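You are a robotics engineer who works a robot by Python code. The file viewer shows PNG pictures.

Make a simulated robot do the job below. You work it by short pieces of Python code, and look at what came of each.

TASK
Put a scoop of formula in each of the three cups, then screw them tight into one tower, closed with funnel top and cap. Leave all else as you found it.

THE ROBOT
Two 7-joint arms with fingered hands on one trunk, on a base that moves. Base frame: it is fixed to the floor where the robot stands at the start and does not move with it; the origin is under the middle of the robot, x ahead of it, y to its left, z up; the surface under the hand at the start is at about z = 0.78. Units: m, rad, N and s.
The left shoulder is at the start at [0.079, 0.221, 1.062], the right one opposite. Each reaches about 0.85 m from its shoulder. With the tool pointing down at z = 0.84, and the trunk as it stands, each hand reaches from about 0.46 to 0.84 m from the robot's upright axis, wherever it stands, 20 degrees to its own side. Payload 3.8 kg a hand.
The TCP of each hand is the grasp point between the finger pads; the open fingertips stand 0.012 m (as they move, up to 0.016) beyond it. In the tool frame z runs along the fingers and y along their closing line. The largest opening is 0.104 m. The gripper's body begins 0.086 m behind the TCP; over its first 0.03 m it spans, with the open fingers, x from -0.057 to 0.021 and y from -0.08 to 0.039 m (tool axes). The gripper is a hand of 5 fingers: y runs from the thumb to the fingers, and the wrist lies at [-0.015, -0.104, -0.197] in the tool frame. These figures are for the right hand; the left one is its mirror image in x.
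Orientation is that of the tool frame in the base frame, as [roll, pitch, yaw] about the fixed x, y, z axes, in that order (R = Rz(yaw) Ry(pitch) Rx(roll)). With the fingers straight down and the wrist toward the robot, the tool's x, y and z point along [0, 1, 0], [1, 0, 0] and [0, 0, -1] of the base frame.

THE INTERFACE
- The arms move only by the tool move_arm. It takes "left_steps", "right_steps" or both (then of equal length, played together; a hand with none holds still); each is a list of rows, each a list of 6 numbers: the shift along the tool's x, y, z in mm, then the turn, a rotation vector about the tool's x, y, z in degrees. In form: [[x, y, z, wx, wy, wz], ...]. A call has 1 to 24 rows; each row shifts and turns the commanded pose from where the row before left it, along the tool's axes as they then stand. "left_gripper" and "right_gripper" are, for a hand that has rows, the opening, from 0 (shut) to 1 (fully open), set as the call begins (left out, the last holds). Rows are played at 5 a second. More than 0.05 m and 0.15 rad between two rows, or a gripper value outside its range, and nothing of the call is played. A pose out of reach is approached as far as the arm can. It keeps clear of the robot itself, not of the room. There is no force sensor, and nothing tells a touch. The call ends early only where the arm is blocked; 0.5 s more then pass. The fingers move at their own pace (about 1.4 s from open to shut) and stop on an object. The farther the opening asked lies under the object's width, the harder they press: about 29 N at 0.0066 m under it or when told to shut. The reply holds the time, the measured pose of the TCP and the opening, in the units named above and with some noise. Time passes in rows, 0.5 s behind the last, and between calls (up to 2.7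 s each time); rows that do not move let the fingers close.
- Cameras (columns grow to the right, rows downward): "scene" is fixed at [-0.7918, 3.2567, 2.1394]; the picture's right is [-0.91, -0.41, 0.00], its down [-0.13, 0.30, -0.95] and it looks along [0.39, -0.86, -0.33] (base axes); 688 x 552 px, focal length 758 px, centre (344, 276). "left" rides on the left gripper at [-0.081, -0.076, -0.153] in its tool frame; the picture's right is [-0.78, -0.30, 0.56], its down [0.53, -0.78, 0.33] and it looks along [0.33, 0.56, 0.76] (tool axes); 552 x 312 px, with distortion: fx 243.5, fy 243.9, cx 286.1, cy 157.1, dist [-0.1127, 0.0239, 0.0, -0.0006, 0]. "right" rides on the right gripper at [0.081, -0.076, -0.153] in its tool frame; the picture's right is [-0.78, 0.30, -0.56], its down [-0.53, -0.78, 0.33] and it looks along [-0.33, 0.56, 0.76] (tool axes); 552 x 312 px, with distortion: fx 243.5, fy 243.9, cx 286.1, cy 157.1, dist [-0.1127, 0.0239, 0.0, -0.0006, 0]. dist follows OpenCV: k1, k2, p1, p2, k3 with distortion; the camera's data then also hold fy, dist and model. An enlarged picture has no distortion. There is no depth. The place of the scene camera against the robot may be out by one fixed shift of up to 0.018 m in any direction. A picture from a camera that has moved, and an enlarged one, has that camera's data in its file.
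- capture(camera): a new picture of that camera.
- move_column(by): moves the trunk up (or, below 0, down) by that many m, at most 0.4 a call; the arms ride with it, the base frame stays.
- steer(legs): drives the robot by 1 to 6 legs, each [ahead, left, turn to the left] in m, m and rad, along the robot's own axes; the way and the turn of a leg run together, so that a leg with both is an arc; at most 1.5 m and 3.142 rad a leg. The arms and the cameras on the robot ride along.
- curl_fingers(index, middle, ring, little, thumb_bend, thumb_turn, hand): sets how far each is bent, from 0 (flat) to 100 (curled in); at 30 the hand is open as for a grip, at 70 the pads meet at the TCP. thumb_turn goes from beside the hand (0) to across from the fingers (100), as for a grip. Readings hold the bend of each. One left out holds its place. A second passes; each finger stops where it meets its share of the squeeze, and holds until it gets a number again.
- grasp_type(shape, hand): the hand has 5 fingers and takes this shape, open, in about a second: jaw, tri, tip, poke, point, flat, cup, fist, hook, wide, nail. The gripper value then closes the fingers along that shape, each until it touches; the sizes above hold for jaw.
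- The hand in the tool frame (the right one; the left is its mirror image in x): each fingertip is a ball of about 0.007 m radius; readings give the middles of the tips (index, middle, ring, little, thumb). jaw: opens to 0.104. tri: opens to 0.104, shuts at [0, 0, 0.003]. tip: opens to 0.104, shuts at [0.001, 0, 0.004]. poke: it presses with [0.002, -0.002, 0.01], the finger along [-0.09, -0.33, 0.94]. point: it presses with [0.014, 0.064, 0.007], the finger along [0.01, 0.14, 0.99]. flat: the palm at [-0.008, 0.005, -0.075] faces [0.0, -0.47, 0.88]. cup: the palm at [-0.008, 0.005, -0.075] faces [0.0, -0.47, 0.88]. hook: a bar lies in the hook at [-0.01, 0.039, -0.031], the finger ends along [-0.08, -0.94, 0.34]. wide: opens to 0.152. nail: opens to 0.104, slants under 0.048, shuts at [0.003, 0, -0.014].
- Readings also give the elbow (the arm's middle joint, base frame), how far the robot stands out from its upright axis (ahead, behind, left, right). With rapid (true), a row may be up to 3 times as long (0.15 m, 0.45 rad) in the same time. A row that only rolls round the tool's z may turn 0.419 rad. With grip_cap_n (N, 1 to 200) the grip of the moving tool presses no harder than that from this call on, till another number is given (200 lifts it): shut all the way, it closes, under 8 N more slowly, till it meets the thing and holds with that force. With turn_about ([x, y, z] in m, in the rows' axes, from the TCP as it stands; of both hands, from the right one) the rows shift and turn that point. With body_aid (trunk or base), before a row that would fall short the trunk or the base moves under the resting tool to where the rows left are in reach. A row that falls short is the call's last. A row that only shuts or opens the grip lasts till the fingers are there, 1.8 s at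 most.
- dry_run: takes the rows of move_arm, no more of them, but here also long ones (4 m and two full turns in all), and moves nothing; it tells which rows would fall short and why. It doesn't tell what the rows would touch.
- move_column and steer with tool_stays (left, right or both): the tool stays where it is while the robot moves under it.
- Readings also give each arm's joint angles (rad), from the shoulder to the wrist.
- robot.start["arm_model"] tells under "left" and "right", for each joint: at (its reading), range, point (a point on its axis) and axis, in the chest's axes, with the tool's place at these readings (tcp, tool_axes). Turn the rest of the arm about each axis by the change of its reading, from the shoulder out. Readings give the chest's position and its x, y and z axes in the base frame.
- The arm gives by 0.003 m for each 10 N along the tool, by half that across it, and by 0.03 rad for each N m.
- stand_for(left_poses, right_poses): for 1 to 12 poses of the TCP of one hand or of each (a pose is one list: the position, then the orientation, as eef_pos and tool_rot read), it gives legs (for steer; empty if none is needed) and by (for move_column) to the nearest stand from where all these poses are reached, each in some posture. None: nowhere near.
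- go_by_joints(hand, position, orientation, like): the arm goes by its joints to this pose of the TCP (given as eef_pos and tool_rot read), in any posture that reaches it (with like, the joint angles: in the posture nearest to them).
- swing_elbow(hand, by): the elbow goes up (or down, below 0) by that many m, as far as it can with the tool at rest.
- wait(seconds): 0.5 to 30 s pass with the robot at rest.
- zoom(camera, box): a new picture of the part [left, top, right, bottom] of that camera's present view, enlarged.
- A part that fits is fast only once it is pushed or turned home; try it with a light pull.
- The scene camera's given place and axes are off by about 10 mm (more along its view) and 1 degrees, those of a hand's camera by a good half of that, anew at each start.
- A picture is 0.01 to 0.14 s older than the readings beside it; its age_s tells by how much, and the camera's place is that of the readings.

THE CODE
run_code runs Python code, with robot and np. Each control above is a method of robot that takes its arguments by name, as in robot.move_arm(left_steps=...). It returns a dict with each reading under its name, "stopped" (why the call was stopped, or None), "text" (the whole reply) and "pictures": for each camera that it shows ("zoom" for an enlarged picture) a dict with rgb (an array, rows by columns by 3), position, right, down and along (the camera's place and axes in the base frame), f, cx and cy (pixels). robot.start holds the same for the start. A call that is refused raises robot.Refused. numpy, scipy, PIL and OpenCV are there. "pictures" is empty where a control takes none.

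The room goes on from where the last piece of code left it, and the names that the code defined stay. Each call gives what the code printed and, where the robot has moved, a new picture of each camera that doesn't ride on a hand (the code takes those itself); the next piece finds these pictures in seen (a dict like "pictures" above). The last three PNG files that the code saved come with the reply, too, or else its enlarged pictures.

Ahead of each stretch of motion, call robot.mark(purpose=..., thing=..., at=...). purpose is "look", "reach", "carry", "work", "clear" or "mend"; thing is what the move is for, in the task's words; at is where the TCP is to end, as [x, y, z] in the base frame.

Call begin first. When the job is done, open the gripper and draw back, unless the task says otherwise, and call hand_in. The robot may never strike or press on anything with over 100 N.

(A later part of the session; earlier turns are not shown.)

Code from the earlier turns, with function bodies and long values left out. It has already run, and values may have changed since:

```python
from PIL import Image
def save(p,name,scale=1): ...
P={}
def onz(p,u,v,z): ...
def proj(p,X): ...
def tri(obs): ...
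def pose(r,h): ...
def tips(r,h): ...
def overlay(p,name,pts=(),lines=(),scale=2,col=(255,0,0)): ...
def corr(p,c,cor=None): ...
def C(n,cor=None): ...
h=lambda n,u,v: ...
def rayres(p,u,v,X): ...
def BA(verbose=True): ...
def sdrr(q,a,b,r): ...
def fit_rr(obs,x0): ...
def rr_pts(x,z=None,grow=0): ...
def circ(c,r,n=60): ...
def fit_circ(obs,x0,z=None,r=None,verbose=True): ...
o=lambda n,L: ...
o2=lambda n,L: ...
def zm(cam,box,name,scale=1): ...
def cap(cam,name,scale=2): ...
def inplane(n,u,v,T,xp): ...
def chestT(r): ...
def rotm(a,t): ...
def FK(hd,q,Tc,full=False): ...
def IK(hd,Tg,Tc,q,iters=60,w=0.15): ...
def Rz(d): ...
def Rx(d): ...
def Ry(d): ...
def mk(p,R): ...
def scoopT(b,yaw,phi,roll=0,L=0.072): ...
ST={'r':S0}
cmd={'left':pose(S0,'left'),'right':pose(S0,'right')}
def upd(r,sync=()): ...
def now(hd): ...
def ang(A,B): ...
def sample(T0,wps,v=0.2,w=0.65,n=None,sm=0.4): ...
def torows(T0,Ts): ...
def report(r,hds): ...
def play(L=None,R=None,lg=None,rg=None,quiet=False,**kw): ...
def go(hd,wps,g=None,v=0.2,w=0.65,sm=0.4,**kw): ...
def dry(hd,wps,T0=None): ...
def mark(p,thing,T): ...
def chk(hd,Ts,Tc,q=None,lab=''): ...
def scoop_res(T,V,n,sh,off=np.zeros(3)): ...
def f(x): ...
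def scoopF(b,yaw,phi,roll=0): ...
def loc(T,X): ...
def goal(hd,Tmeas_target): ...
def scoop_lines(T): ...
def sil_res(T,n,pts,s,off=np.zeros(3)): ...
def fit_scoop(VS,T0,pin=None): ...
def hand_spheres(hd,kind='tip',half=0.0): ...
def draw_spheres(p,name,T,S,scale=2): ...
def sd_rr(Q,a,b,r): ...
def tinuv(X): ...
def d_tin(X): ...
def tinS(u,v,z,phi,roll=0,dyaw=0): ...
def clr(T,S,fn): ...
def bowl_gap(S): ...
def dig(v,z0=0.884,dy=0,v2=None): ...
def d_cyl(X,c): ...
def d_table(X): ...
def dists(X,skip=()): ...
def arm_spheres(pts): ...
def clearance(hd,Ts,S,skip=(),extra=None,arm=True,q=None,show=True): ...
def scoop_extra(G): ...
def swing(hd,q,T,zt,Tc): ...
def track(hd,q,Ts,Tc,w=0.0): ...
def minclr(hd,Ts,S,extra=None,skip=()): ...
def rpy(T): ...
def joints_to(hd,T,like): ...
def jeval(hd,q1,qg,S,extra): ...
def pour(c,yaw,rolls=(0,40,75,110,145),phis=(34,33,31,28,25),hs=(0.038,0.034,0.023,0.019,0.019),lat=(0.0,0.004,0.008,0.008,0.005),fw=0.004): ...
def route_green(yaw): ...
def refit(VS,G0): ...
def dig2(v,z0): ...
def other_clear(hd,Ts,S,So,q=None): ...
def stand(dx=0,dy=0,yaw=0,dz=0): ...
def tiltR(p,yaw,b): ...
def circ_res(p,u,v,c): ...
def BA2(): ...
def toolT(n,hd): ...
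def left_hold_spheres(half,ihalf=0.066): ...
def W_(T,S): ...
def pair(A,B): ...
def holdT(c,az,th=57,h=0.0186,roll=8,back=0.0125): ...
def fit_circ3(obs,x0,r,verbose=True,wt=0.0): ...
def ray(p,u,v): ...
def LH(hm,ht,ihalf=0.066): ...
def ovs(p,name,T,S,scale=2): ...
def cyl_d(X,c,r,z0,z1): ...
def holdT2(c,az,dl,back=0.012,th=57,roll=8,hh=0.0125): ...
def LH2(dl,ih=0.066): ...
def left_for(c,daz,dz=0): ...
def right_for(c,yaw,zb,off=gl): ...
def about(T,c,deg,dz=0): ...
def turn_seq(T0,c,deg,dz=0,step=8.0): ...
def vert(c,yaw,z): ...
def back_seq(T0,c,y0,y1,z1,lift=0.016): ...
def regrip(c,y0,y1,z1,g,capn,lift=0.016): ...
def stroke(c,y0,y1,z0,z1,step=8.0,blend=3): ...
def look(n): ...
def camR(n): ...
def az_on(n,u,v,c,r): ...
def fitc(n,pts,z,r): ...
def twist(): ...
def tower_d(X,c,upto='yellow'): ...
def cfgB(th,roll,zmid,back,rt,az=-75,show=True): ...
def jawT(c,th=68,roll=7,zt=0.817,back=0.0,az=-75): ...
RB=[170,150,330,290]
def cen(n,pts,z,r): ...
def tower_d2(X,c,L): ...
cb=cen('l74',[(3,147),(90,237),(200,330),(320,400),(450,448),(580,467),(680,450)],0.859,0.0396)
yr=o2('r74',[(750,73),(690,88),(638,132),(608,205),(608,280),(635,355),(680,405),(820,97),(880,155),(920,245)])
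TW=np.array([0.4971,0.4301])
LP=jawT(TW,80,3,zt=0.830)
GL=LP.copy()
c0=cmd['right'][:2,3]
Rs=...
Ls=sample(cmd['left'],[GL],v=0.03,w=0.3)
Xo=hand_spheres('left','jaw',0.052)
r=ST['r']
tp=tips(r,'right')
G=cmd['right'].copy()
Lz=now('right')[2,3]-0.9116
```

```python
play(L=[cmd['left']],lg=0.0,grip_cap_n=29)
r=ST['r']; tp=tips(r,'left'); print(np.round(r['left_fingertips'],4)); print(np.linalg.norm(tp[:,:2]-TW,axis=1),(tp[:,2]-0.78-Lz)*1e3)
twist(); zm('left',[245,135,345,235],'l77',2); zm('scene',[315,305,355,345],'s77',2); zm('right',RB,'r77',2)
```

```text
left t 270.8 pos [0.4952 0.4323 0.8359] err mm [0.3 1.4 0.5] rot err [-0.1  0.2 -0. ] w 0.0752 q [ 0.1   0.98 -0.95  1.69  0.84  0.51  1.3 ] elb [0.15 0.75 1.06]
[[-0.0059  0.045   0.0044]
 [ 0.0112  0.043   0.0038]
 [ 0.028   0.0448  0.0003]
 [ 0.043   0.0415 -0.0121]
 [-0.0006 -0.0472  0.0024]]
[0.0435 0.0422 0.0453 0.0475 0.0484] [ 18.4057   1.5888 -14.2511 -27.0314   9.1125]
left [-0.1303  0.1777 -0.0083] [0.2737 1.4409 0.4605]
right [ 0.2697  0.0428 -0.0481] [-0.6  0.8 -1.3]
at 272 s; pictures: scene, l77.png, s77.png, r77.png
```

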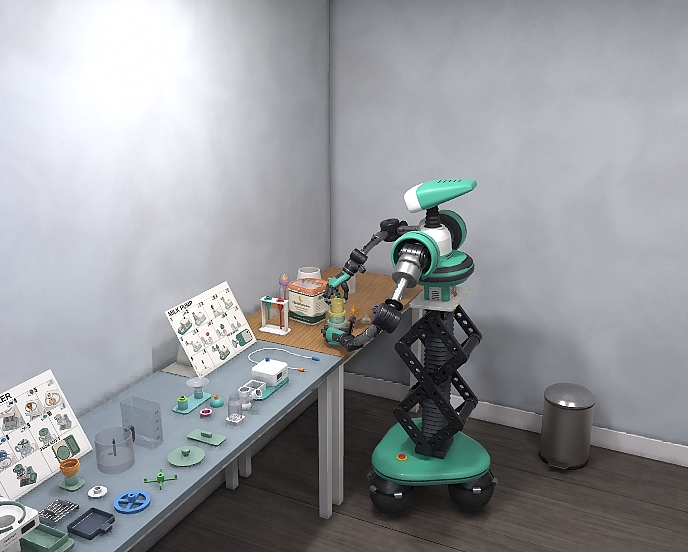

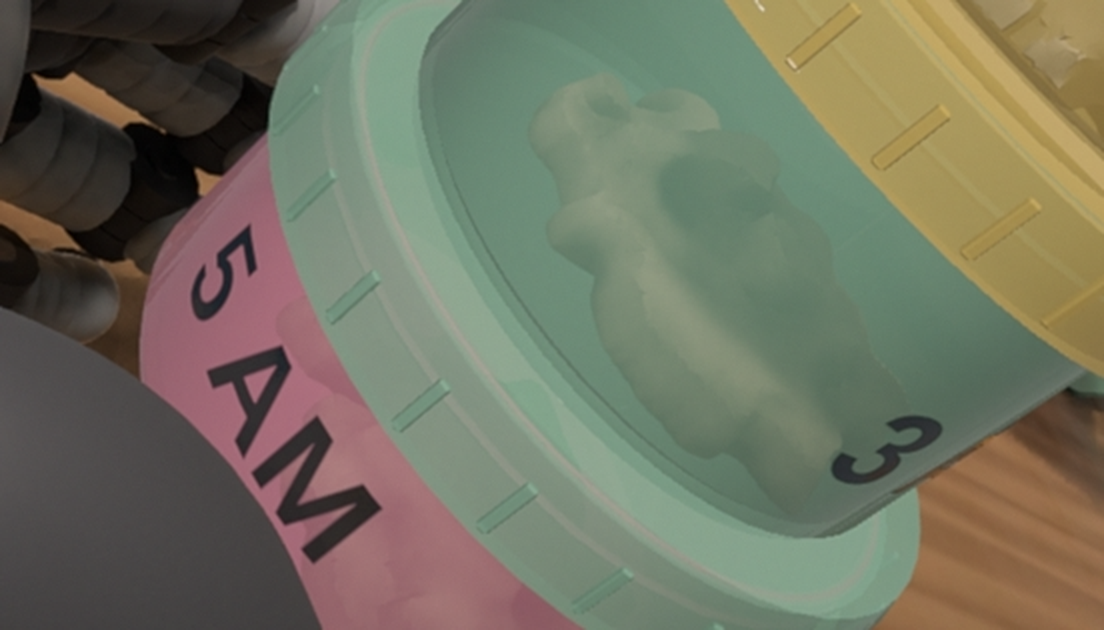

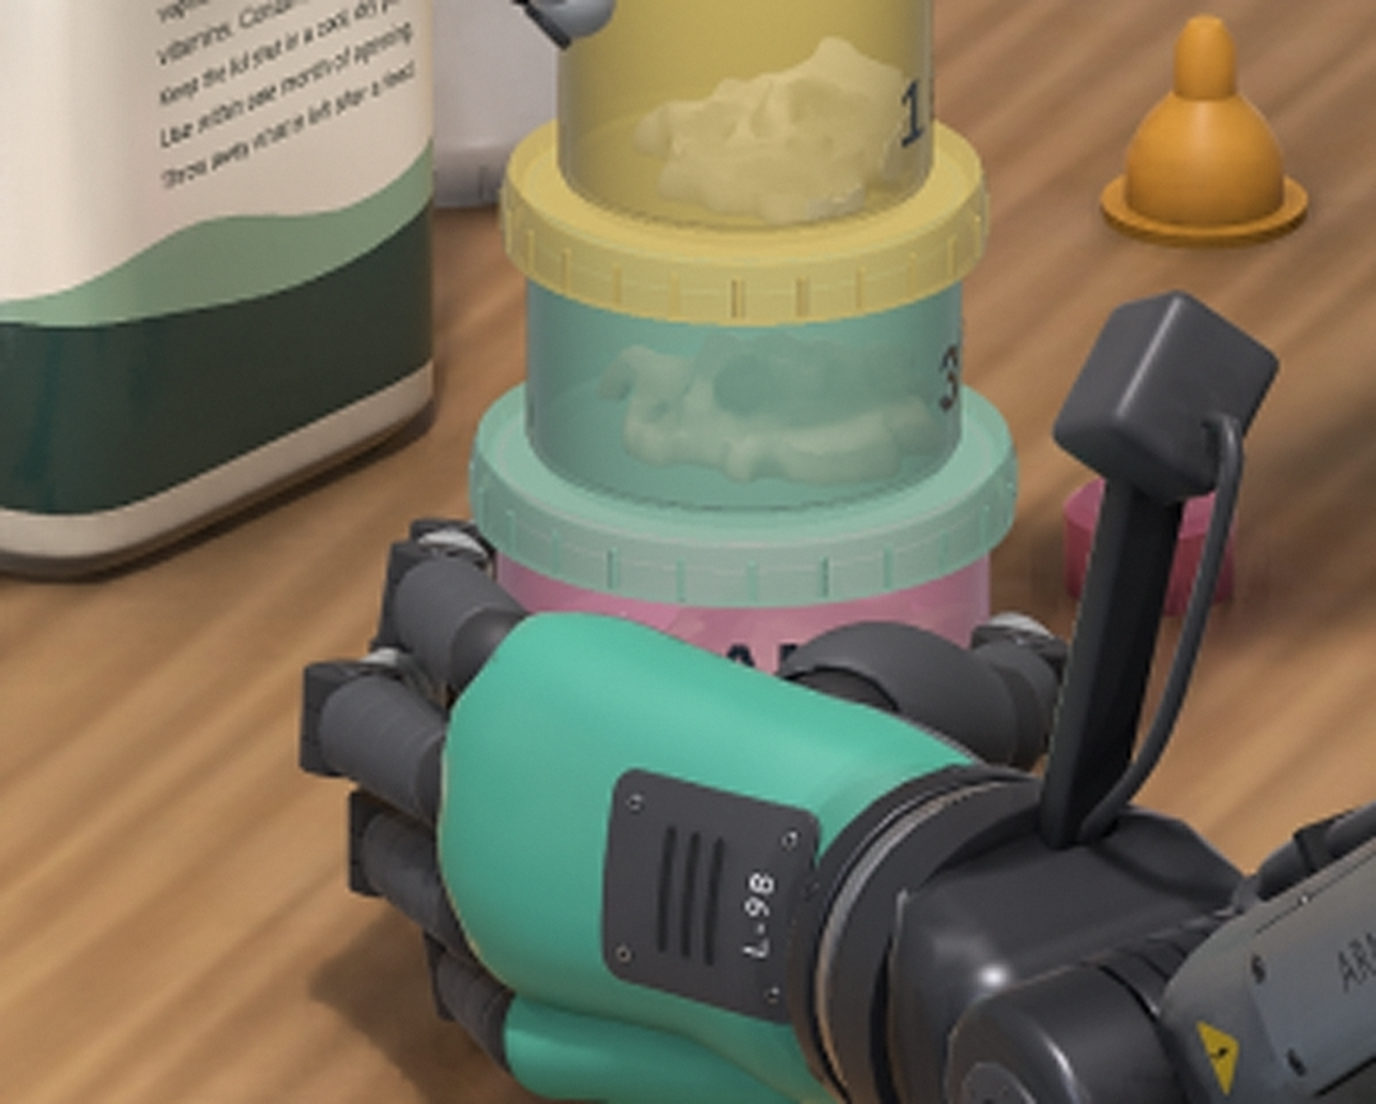

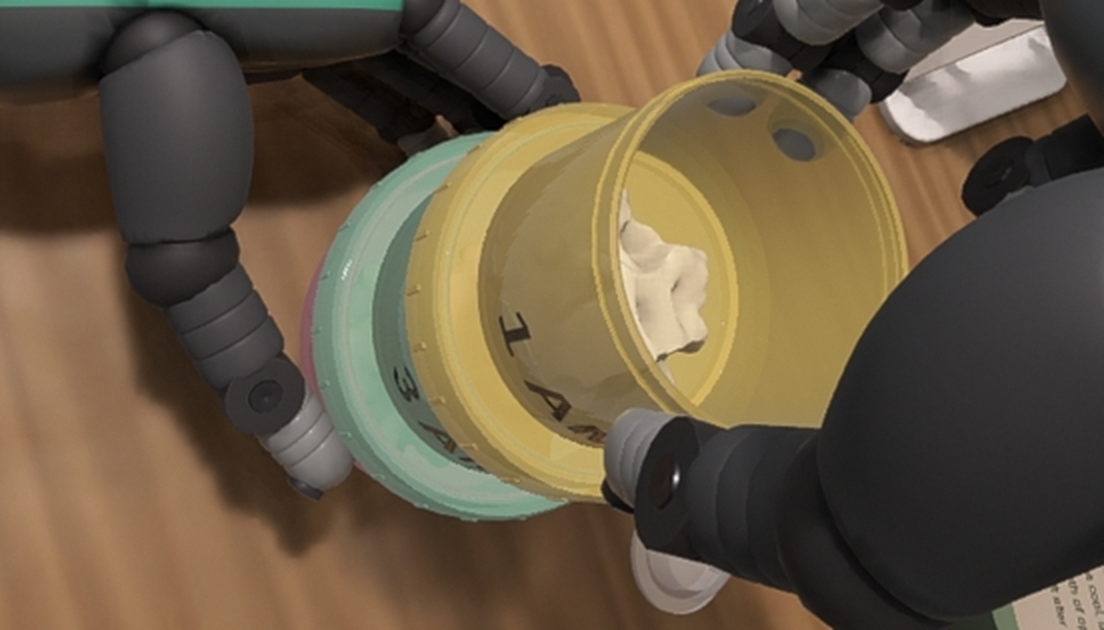

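```python
AX=np.array([0.4965,0.4298])
play(R=turn_seq(cmd['right'],AX,-26,0.0,step=5.5))
twist(); zm('left',[245,135,345,235],'l78',2); zm('right',RB,'r78',2)
r=ST['r']; print(np.round(r['left_fingertips'],4),np.round(r['right_fingertips'],4)[[0,1,4]])
```

```text
right t 274.0 pos [0.4974 0.432  0.956 ] err mm [-0.6  1.5 -1.3] rot err [ 0.7 -0.4  1.4] w 0.0418 q [ 1.44  0.19 -1.67  1.84  0.71 -1.37  1.46] elb [0.4  0.06 1.19]
left [ 0.0473  0.4246 -1.3603] [-1.0263  0.2409  0.7605]
right [ 0.7231 -0.4169  1.3692] [-0.5687  1.4699 -1.3   ]
[[-0.0072  0.0455  0.0044]
 [ 0.0119  0.0415  0.0035]
 [ 0.0282  0.0346  0.0003]
 [ 0.0427  0.0362 -0.0115]
 [ 0.0005 -0.0412  0.0033]] [[ 0.0092  0.0292  0.004 ]
 [-0.0067  0.0317  0.0029]
 [-0.0077 -0.0352  0.0013]]
at 275 s; pictures: scene, l78.png, r78.png
```

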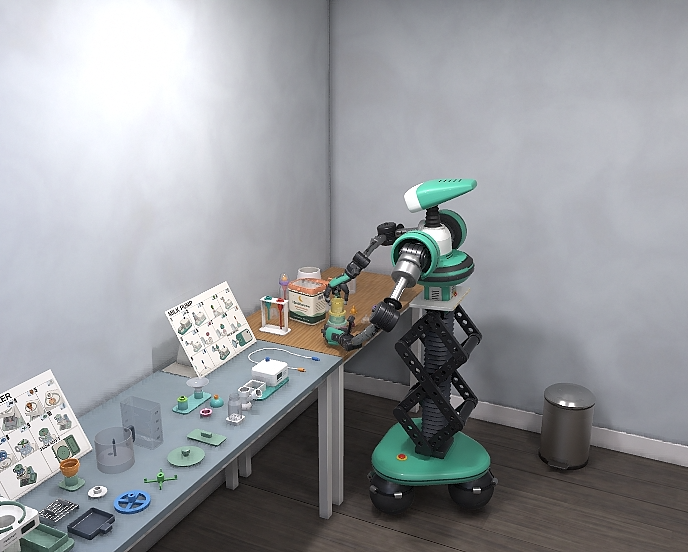

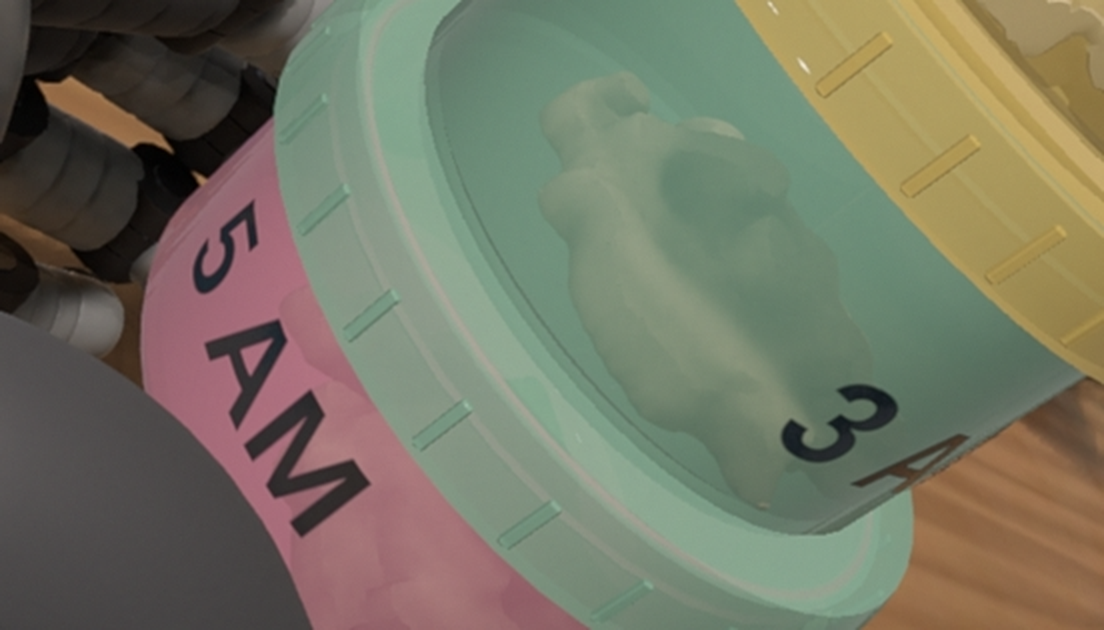

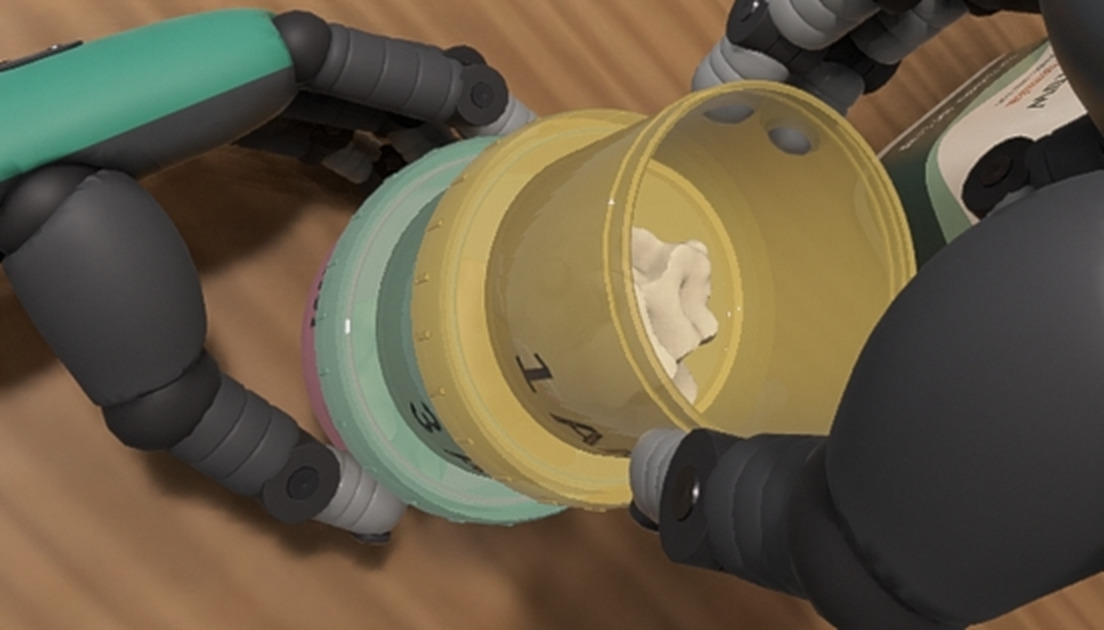

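```python
play(R=turn_seq(cmd['right'],AX,-12,0.0,step=4.5))
twist(); zm('left',[245,135,345,235],'l79',2); zm('right',RB,'r79',2)
r=ST['r']; print(np.round(r['left_fingertips'],4),np.round(r['right_fingertips'],4)[[0,1,4]])
```

```text
right t 276.3 pos [0.4967 0.4306 0.9559] err mm [-1.4  0.4 -1.4] rot err [ 0.2 -0.2  2.3] w 0.0417 q [ 1.44  0.12 -1.67  1.8   0.71 -1.52  1.63] elb [0.4  0.07 1.18]
left [ 0.1615  0.8232 -2.1828] [-0.5263  0.6409  0.4605]
right [ 0.1949 -0.2466  2.3138] [-1.3884  0.3912 -1.4   ]
[[-0.0083  0.0451  0.0035]
 [ 0.0126  0.042   0.0057]
 [ 0.0282  0.0307  0.0003]
 [ 0.0431  0.0345 -0.0115]
 [ 0.0023 -0.0414  0.0029]] [[ 0.0088  0.0281  0.0041]
 [-0.0081  0.0327  0.0032]
 [-0.0062 -0.0359  0.0033]]
at 277 s; pictures: scene, l79.png, r79.png
```

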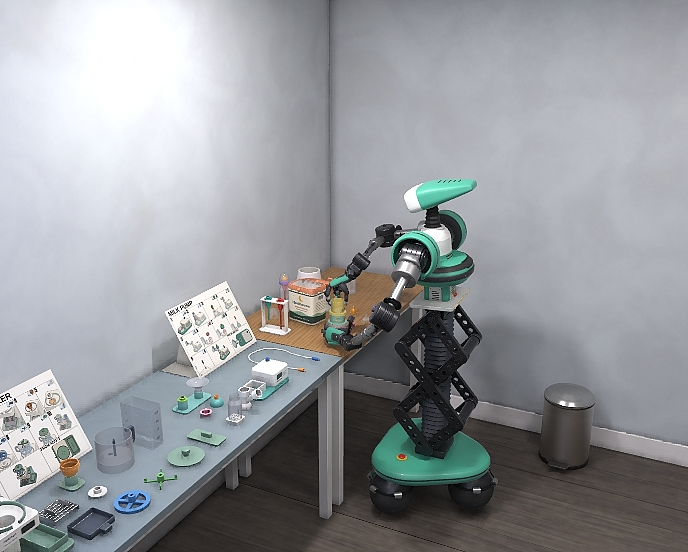

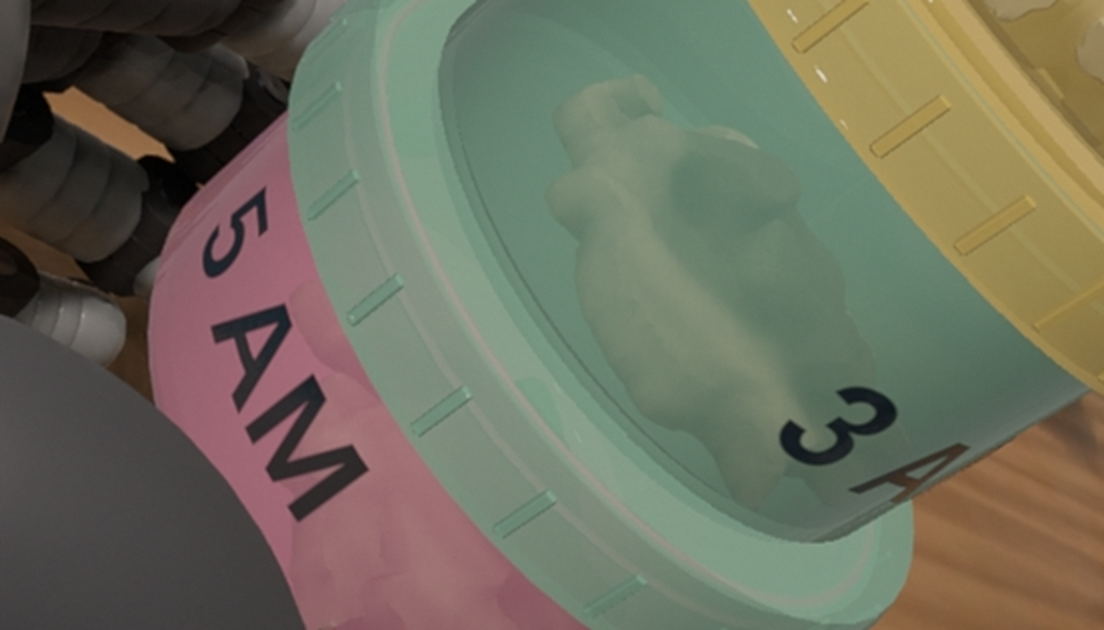

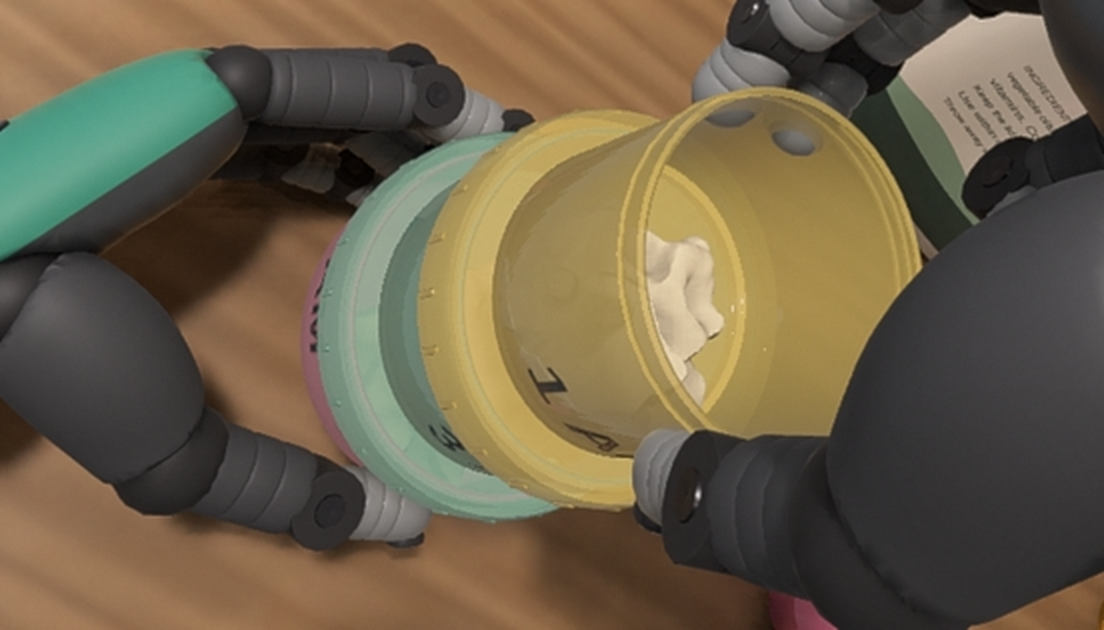

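```python
zs=0.8115+Lz
for n,edge,ribs,lab,yr_,g3 in (('l77',[(272,170),(300,275),(360,390),(440,495),(530,580)],[(331,318),(398,427),(482,528)],[(381,511),(316,416),(283,346)],[(877,163),(967,254)],(833,465)),
                        ('l78',[(277,170),(305,275),(364,390),(443,495),(530,580)],[(302,230),(348,335),(417,444)],[(370,484),(311,390),(280,320)],[(821,90),(906,191)],(781,435)),
                        ('l79',[(291,170),(317,275),(373,390),(450,495),(535,580)],[(312,215),(352,321),(415,430)],[(368,469),(313,375),(286,304)],[(799,46),(876,151)],(779,435))):
    c=cen(n,edge,zs,0.044); a=np.array([az_on(n,u,v,c,0.0445)[0][0] for u,v in ribs]); b=np.array([az_on(n,u,v,c,0.0398)[0][0] for u,v in lab])
    y=np.array([az_on(n,u,v,c,0.040)[0][0] for u,v in yr_])
    print(n,c,'green ribs',a,'pink label',b,'yellow ribs',y,'3',az_on(n,*g3,c,0.035)[0][0],'rel',((a.mean()-b.mean())%15).round(1),((y.mean()-7.5-a.mean())%15).round(1))
```

```text
l77 [0.4986 0.4291] green ribs [116.8 132.  147.1] pink label [138.7 122.9 111.5] yellow ribs [143.7 158.8] 3 -177.0 rel 7.6 11.8
l78 [0.4982 0.4273] green ribs [102.2 117.5 132.7] pink label [132.7 117.2 105.5] yellow ribs [130.8 145.6] 3 167.6 rel 14.0 13.2
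l79 [0.4979 0.4254] green ribs [ 97.9 113.8 129. ] pink label [128.4 112.8 100.5] yellow ribs [122.6 137.4] 3 164.4 rel 14.7 8.9
at 277 s; pictures: none, as the robot has not moved
```

```python
zm('left',[265,85,385,235],'l80',2); zm('scene',[318,305,354,335],'s80',2)
c66=cen('l66',[(342,290),(360,350),(400,415),(455,468),(520,503),(585,512),(635,498)],0.8115,0.044)
print(c66,[az_on('l66',u,v,c66,0.0445)[0] for u,v in [(364,317),(390,359),(429,405),(476,446),(528,472)]])
Image.fromarray(P['l66']['rgb']).crop((160,130,340,270)).resize((1080,840),Image.LANCZOS).save('c66.png')
```

```text
[0.4966 0.4338] [(99.5, 0.818), (113.7, 0.8191), (128.9, 0.8197), (144.0, 0.8197), (158.2, 0.8209)]
at 277 s; pictures: l80.png, s80.png, c66.png
```

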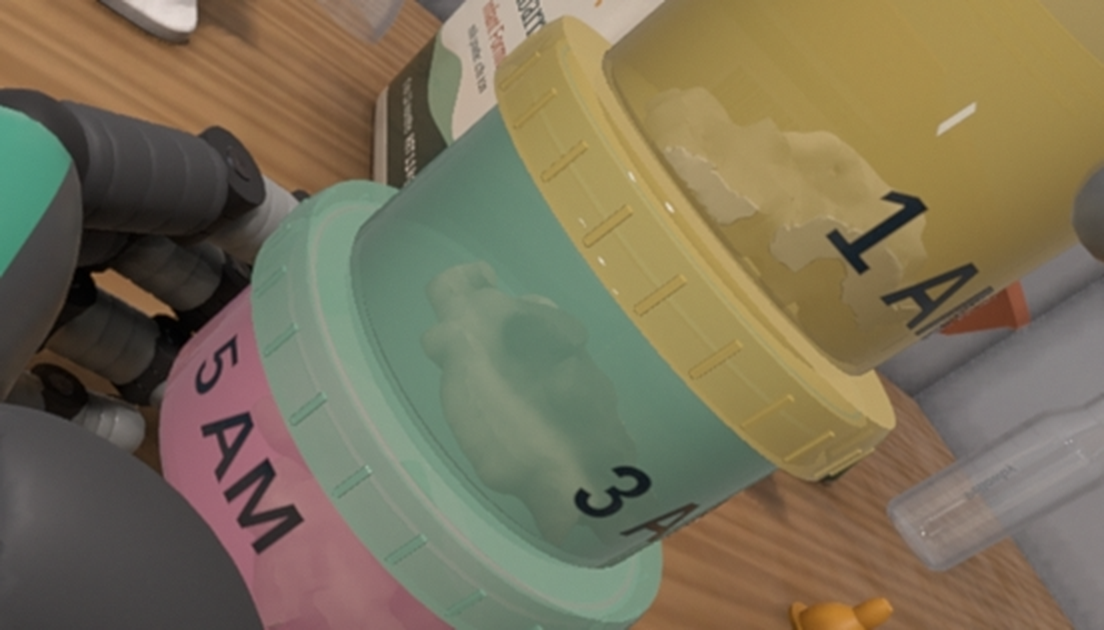

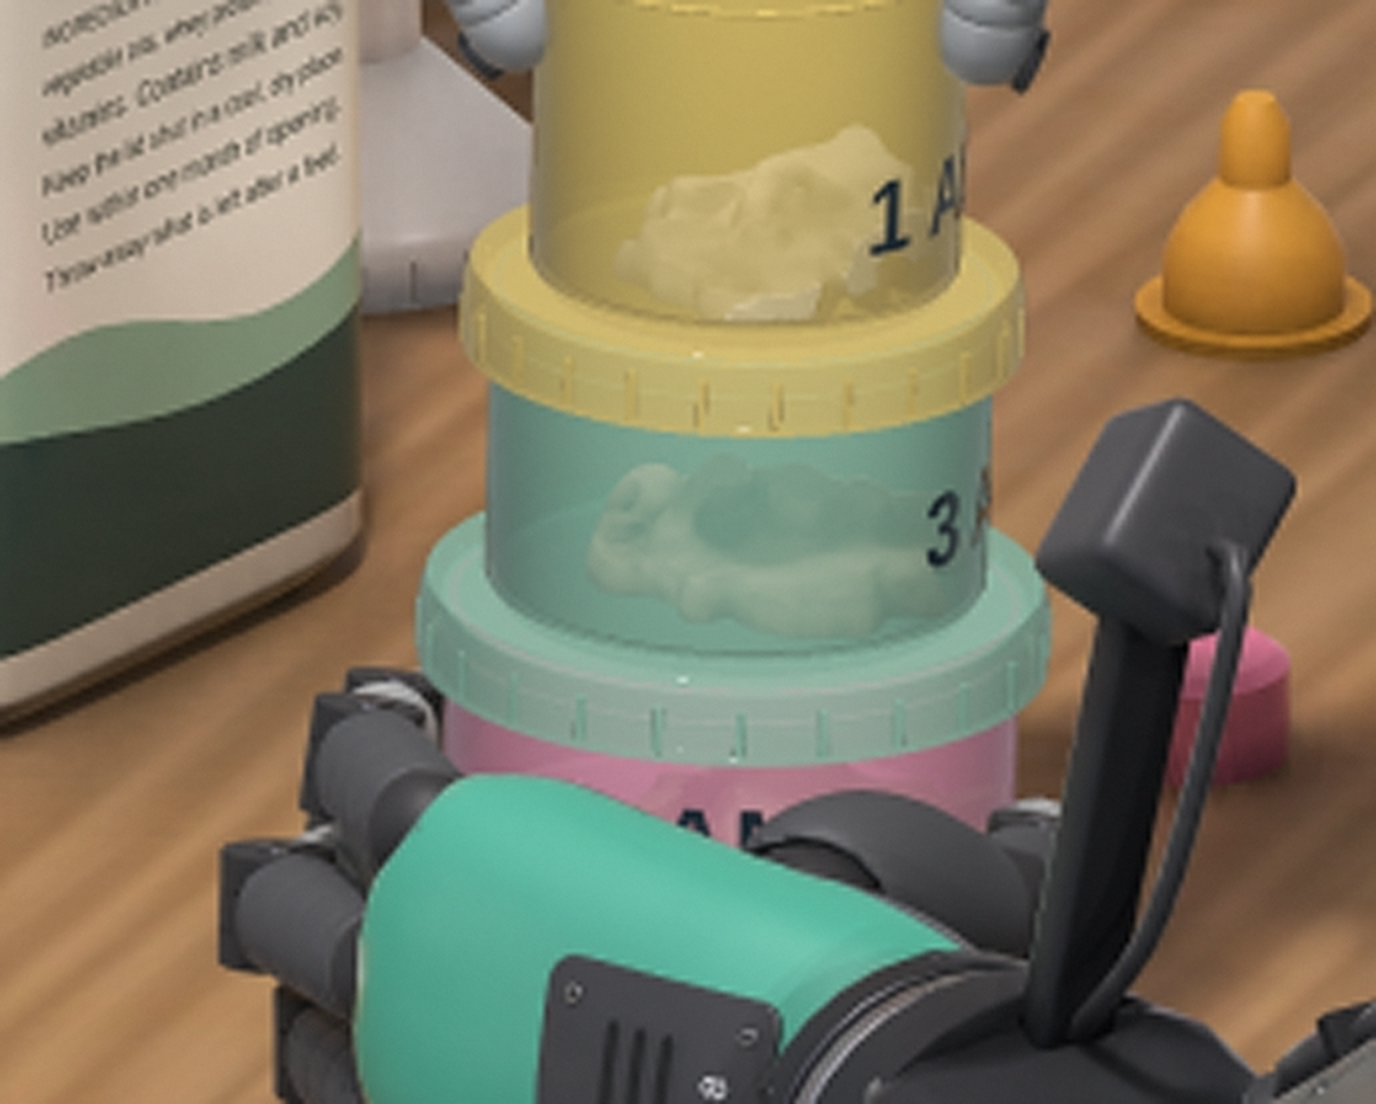

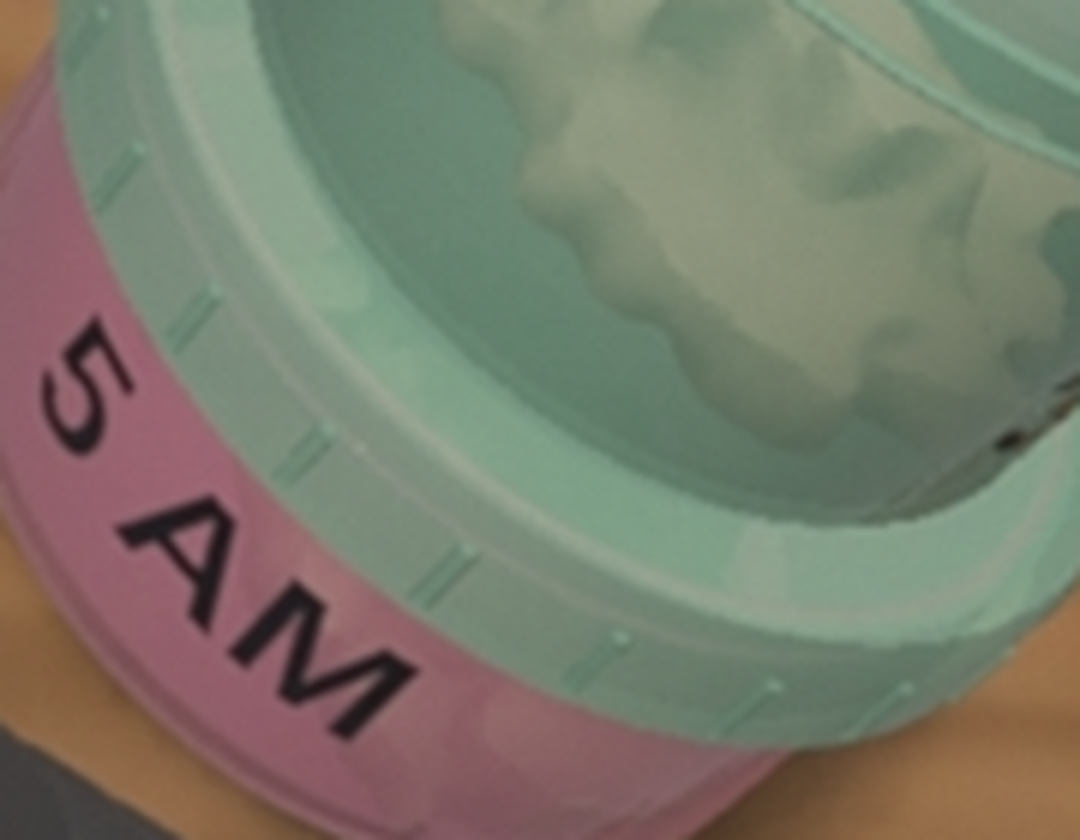

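```python
mark('carry','tower',vert(TW,16,0.911))
play(R=turn_seq(cmd['right'],AX,11,0.0,step=6),quiet=True); twist()
r=ST['r']; print(np.round(r['right_fingertips'],4)[[0,1,4]],r['right_width'])
zm('right',RB,'r81',2)
```

```text
left [-0.0671  0.5074 -1.4105] [ 0.3737  0.5409 -0.0395]
right [ 0.0081 -0.4498  1.5706] [-1.2812  0.2957 -1.3   ]
[[ 0.0078  0.0287  0.0044]
 [-0.0088  0.0302  0.0024]
 [ 0.0006 -0.0373  0.0026]] 0.0424
at 278 s; pictures: scene, r81.png
```

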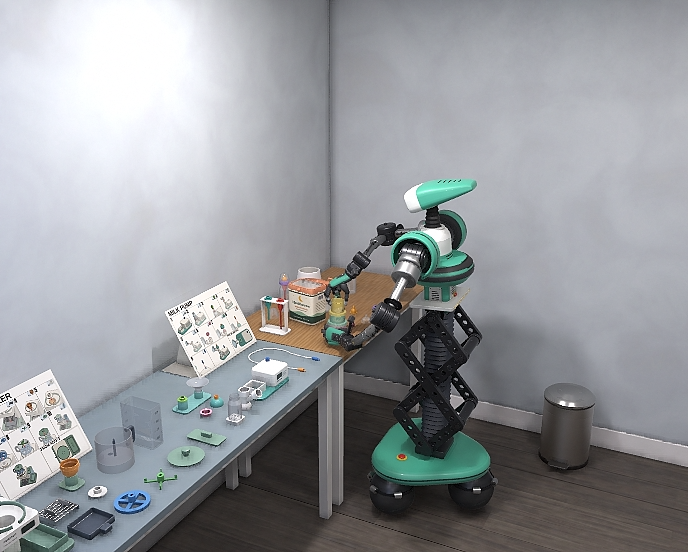

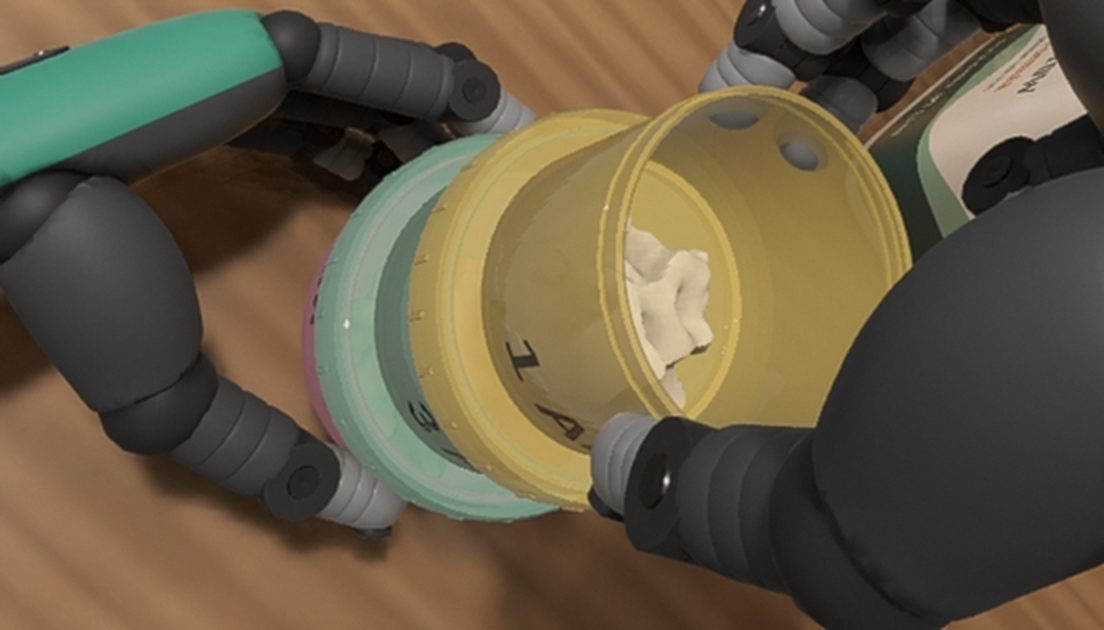

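```python
play(L=[cmd['left']],lg=1.0); twist()
r=ST['r']; print(np.round(r['left_fingertips'],4),np.round(r['right_fingertips'],4)[[0,1,4]])
zm('left',[200,90,400,300],'l82',2); zm('right',RB,'r82',2)
for n in ('l82','r82'): overlay(C(n),n+'.png',[],[circ(np.r_[TW,0.8115+Lz],0.0443),circ(np.r_[TW,0.859+Lz],0.0396),circ(np.r_[TW,0.78+Lz],0.0388)],2)
```

```text
left t 279.5 pos [0.4947 0.4313 0.8346] err mm [-0.2  0.4 -0.8] rot err [-0.1 -0.1 -0. ] w 0.0965 q [ 0.1   0.98 -0.95  1.69  0.84  0.52  1.3 ] elb [0.14 0.75 1.06]
left [-0.0804 -0.0909 -0.0327] [-0.2263  0.4409 -0.8395]
right [ 0.1236 -0.2393  0.0803] [-1.0812  0.0957 -1.5   ]
[[-0.0059  0.0586  0.0028]
 [ 0.0113  0.0586  0.0036]
 [ 0.0276  0.0589  0.0015]
 [ 0.043   0.0532 -0.0176]
 [-0.0001 -0.0602  0.0007]] [[ 0.0077  0.0299  0.0044]
 [-0.0092  0.0305  0.0025]
 [ 0.0003 -0.035   0.0036]]
at 281 s; pictures: scene, l82.png, r82.png
```

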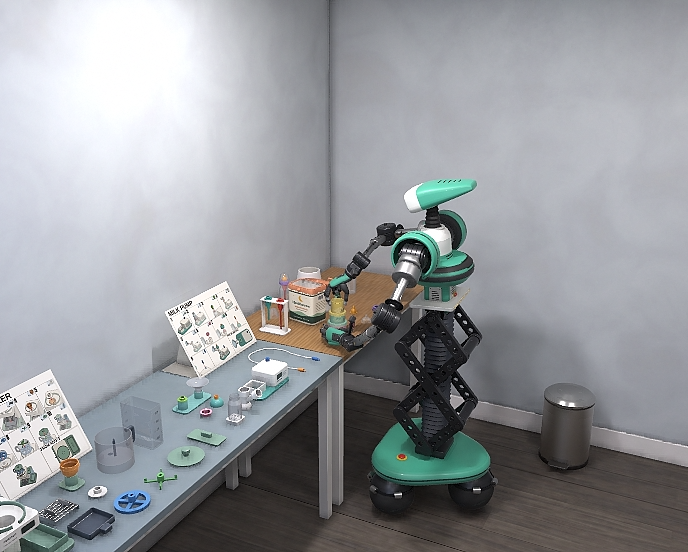

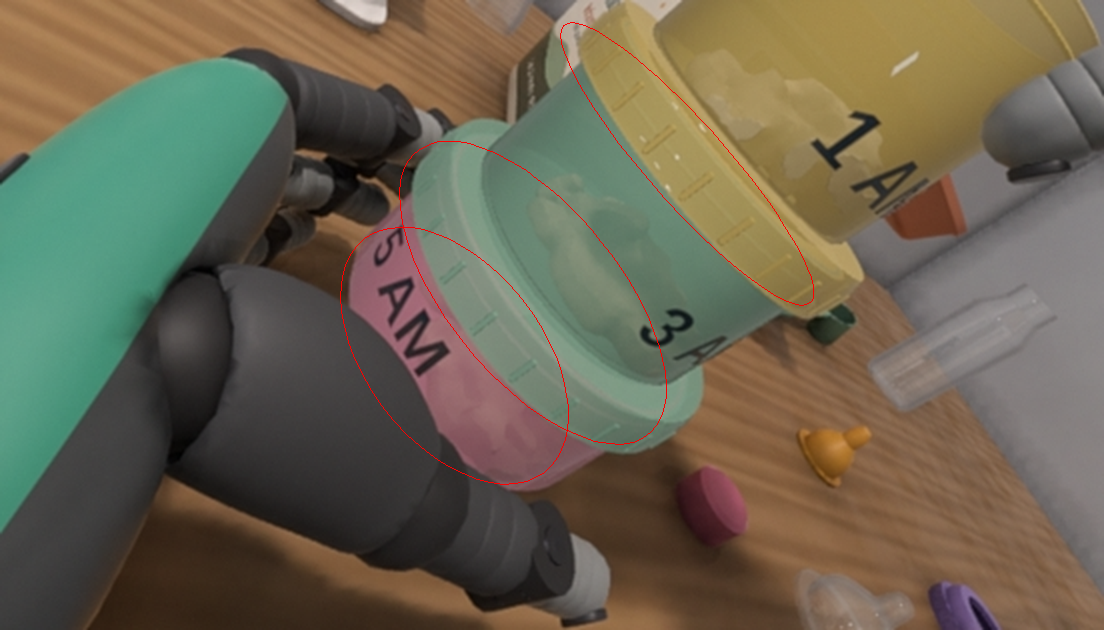

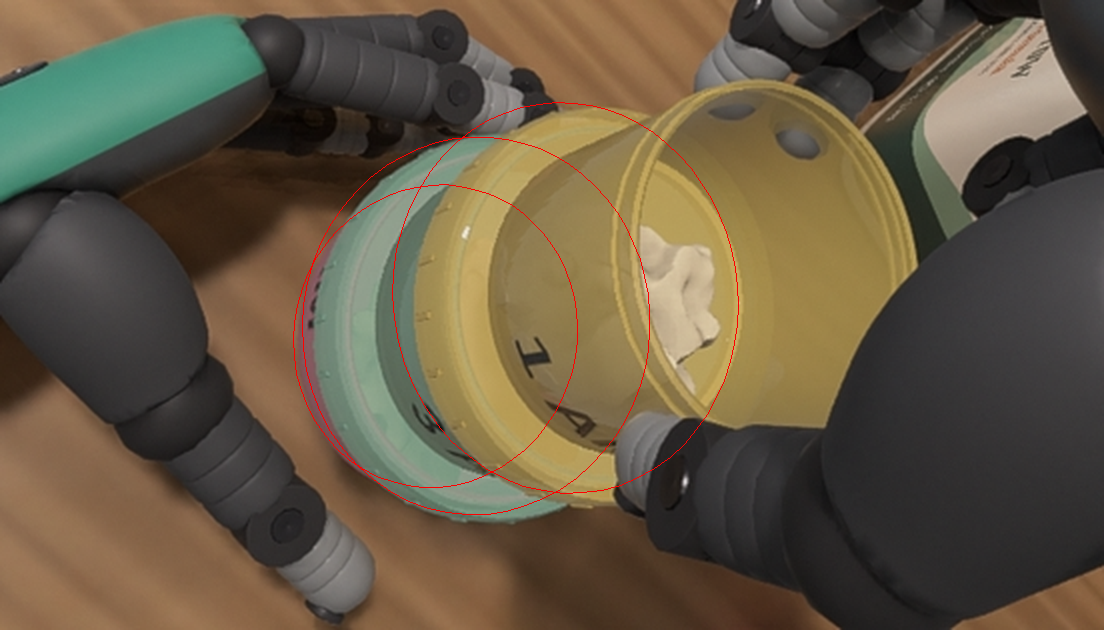

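```python
G=cmd['right'].copy(); Gm=G.copy(); Gm[:3,3]+=[0.001,0.002,-0.015]; G1=G.copy(); G1[:3,3]+=[0.001,0.002,-0.039]; G[:3,3]+=[0.001,0.002,-0.0448]
Rs=sample(cmd['right'],[(Gm,0.05),(G1,0.05),(G,0.015)])
TW=np.array([0.4968,0.4290])
LJ=jawT(TW,65,7); LJ[:3,3]+=-0.002*LJ[:3,1]
GL=LJ.copy(); GL[:3,3]-=[-0.0002,0.001,0.0]
Ls=[cmd['left']]*4+sample(cmd['left'],[GL],v=0.03,w=0.3)
N=max(len(Ls),len(Rs)); print([int(1e3*min(v.min() for v in tower_d2(W_(a,Xo),TW,b[2,3]-G[2,3]).values())) for a,b in zip(Ls+[Ls[-1]]*N,Rs+[Rs[-1]]*(N-len(Rs)))])
play(L=Ls,R=Rs); twist()
zm('left',[200,70,400,280],'l83',2); zm('right',RB,'r83',2)
for n in ('l83','r83'): overlay(C(n),n+'.png',[],[circ(np.r_[TW,0.8115],0.0443),circ(np.r_[TW,0.859],0.0396),circ(np.r_[TW,0.921],0.031)],2)
```

```text
[3, 2, 2, 2, 3, 4, 4, 3, 3, 2, 2]
left t 285.9 pos [0.4951 0.4293 0.8231] err mm [ 0.4  0.9 -0.2] rot err [-0.4 -0.1 -0.1] w 0.0965 q [-0.03  0.96 -0.75  1.8   0.92  0.23  0.97] elb [0.12 0.75 1.06]
right t 285.9 pos [0.4999 0.4316 0.9101] err mm [ 0.9 -0.9 -2.4] rot err [ 0.2 -0.3  0.1] w 0.0432 q [ 1.38  0.16 -1.74  1.77  0.63 -1.34  1.52] elb [0.4  0.07 1.16]
left [-0.3614 -0.1146 -0.1362] [ 0.4294  0.9487 -0.161 ]
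right [ 0.1534 -0.3499  0.0803] [ 0.9188 -0.9043 -2.4   ]
at 288 s; pictures: scene, l83.png, r83.png
```

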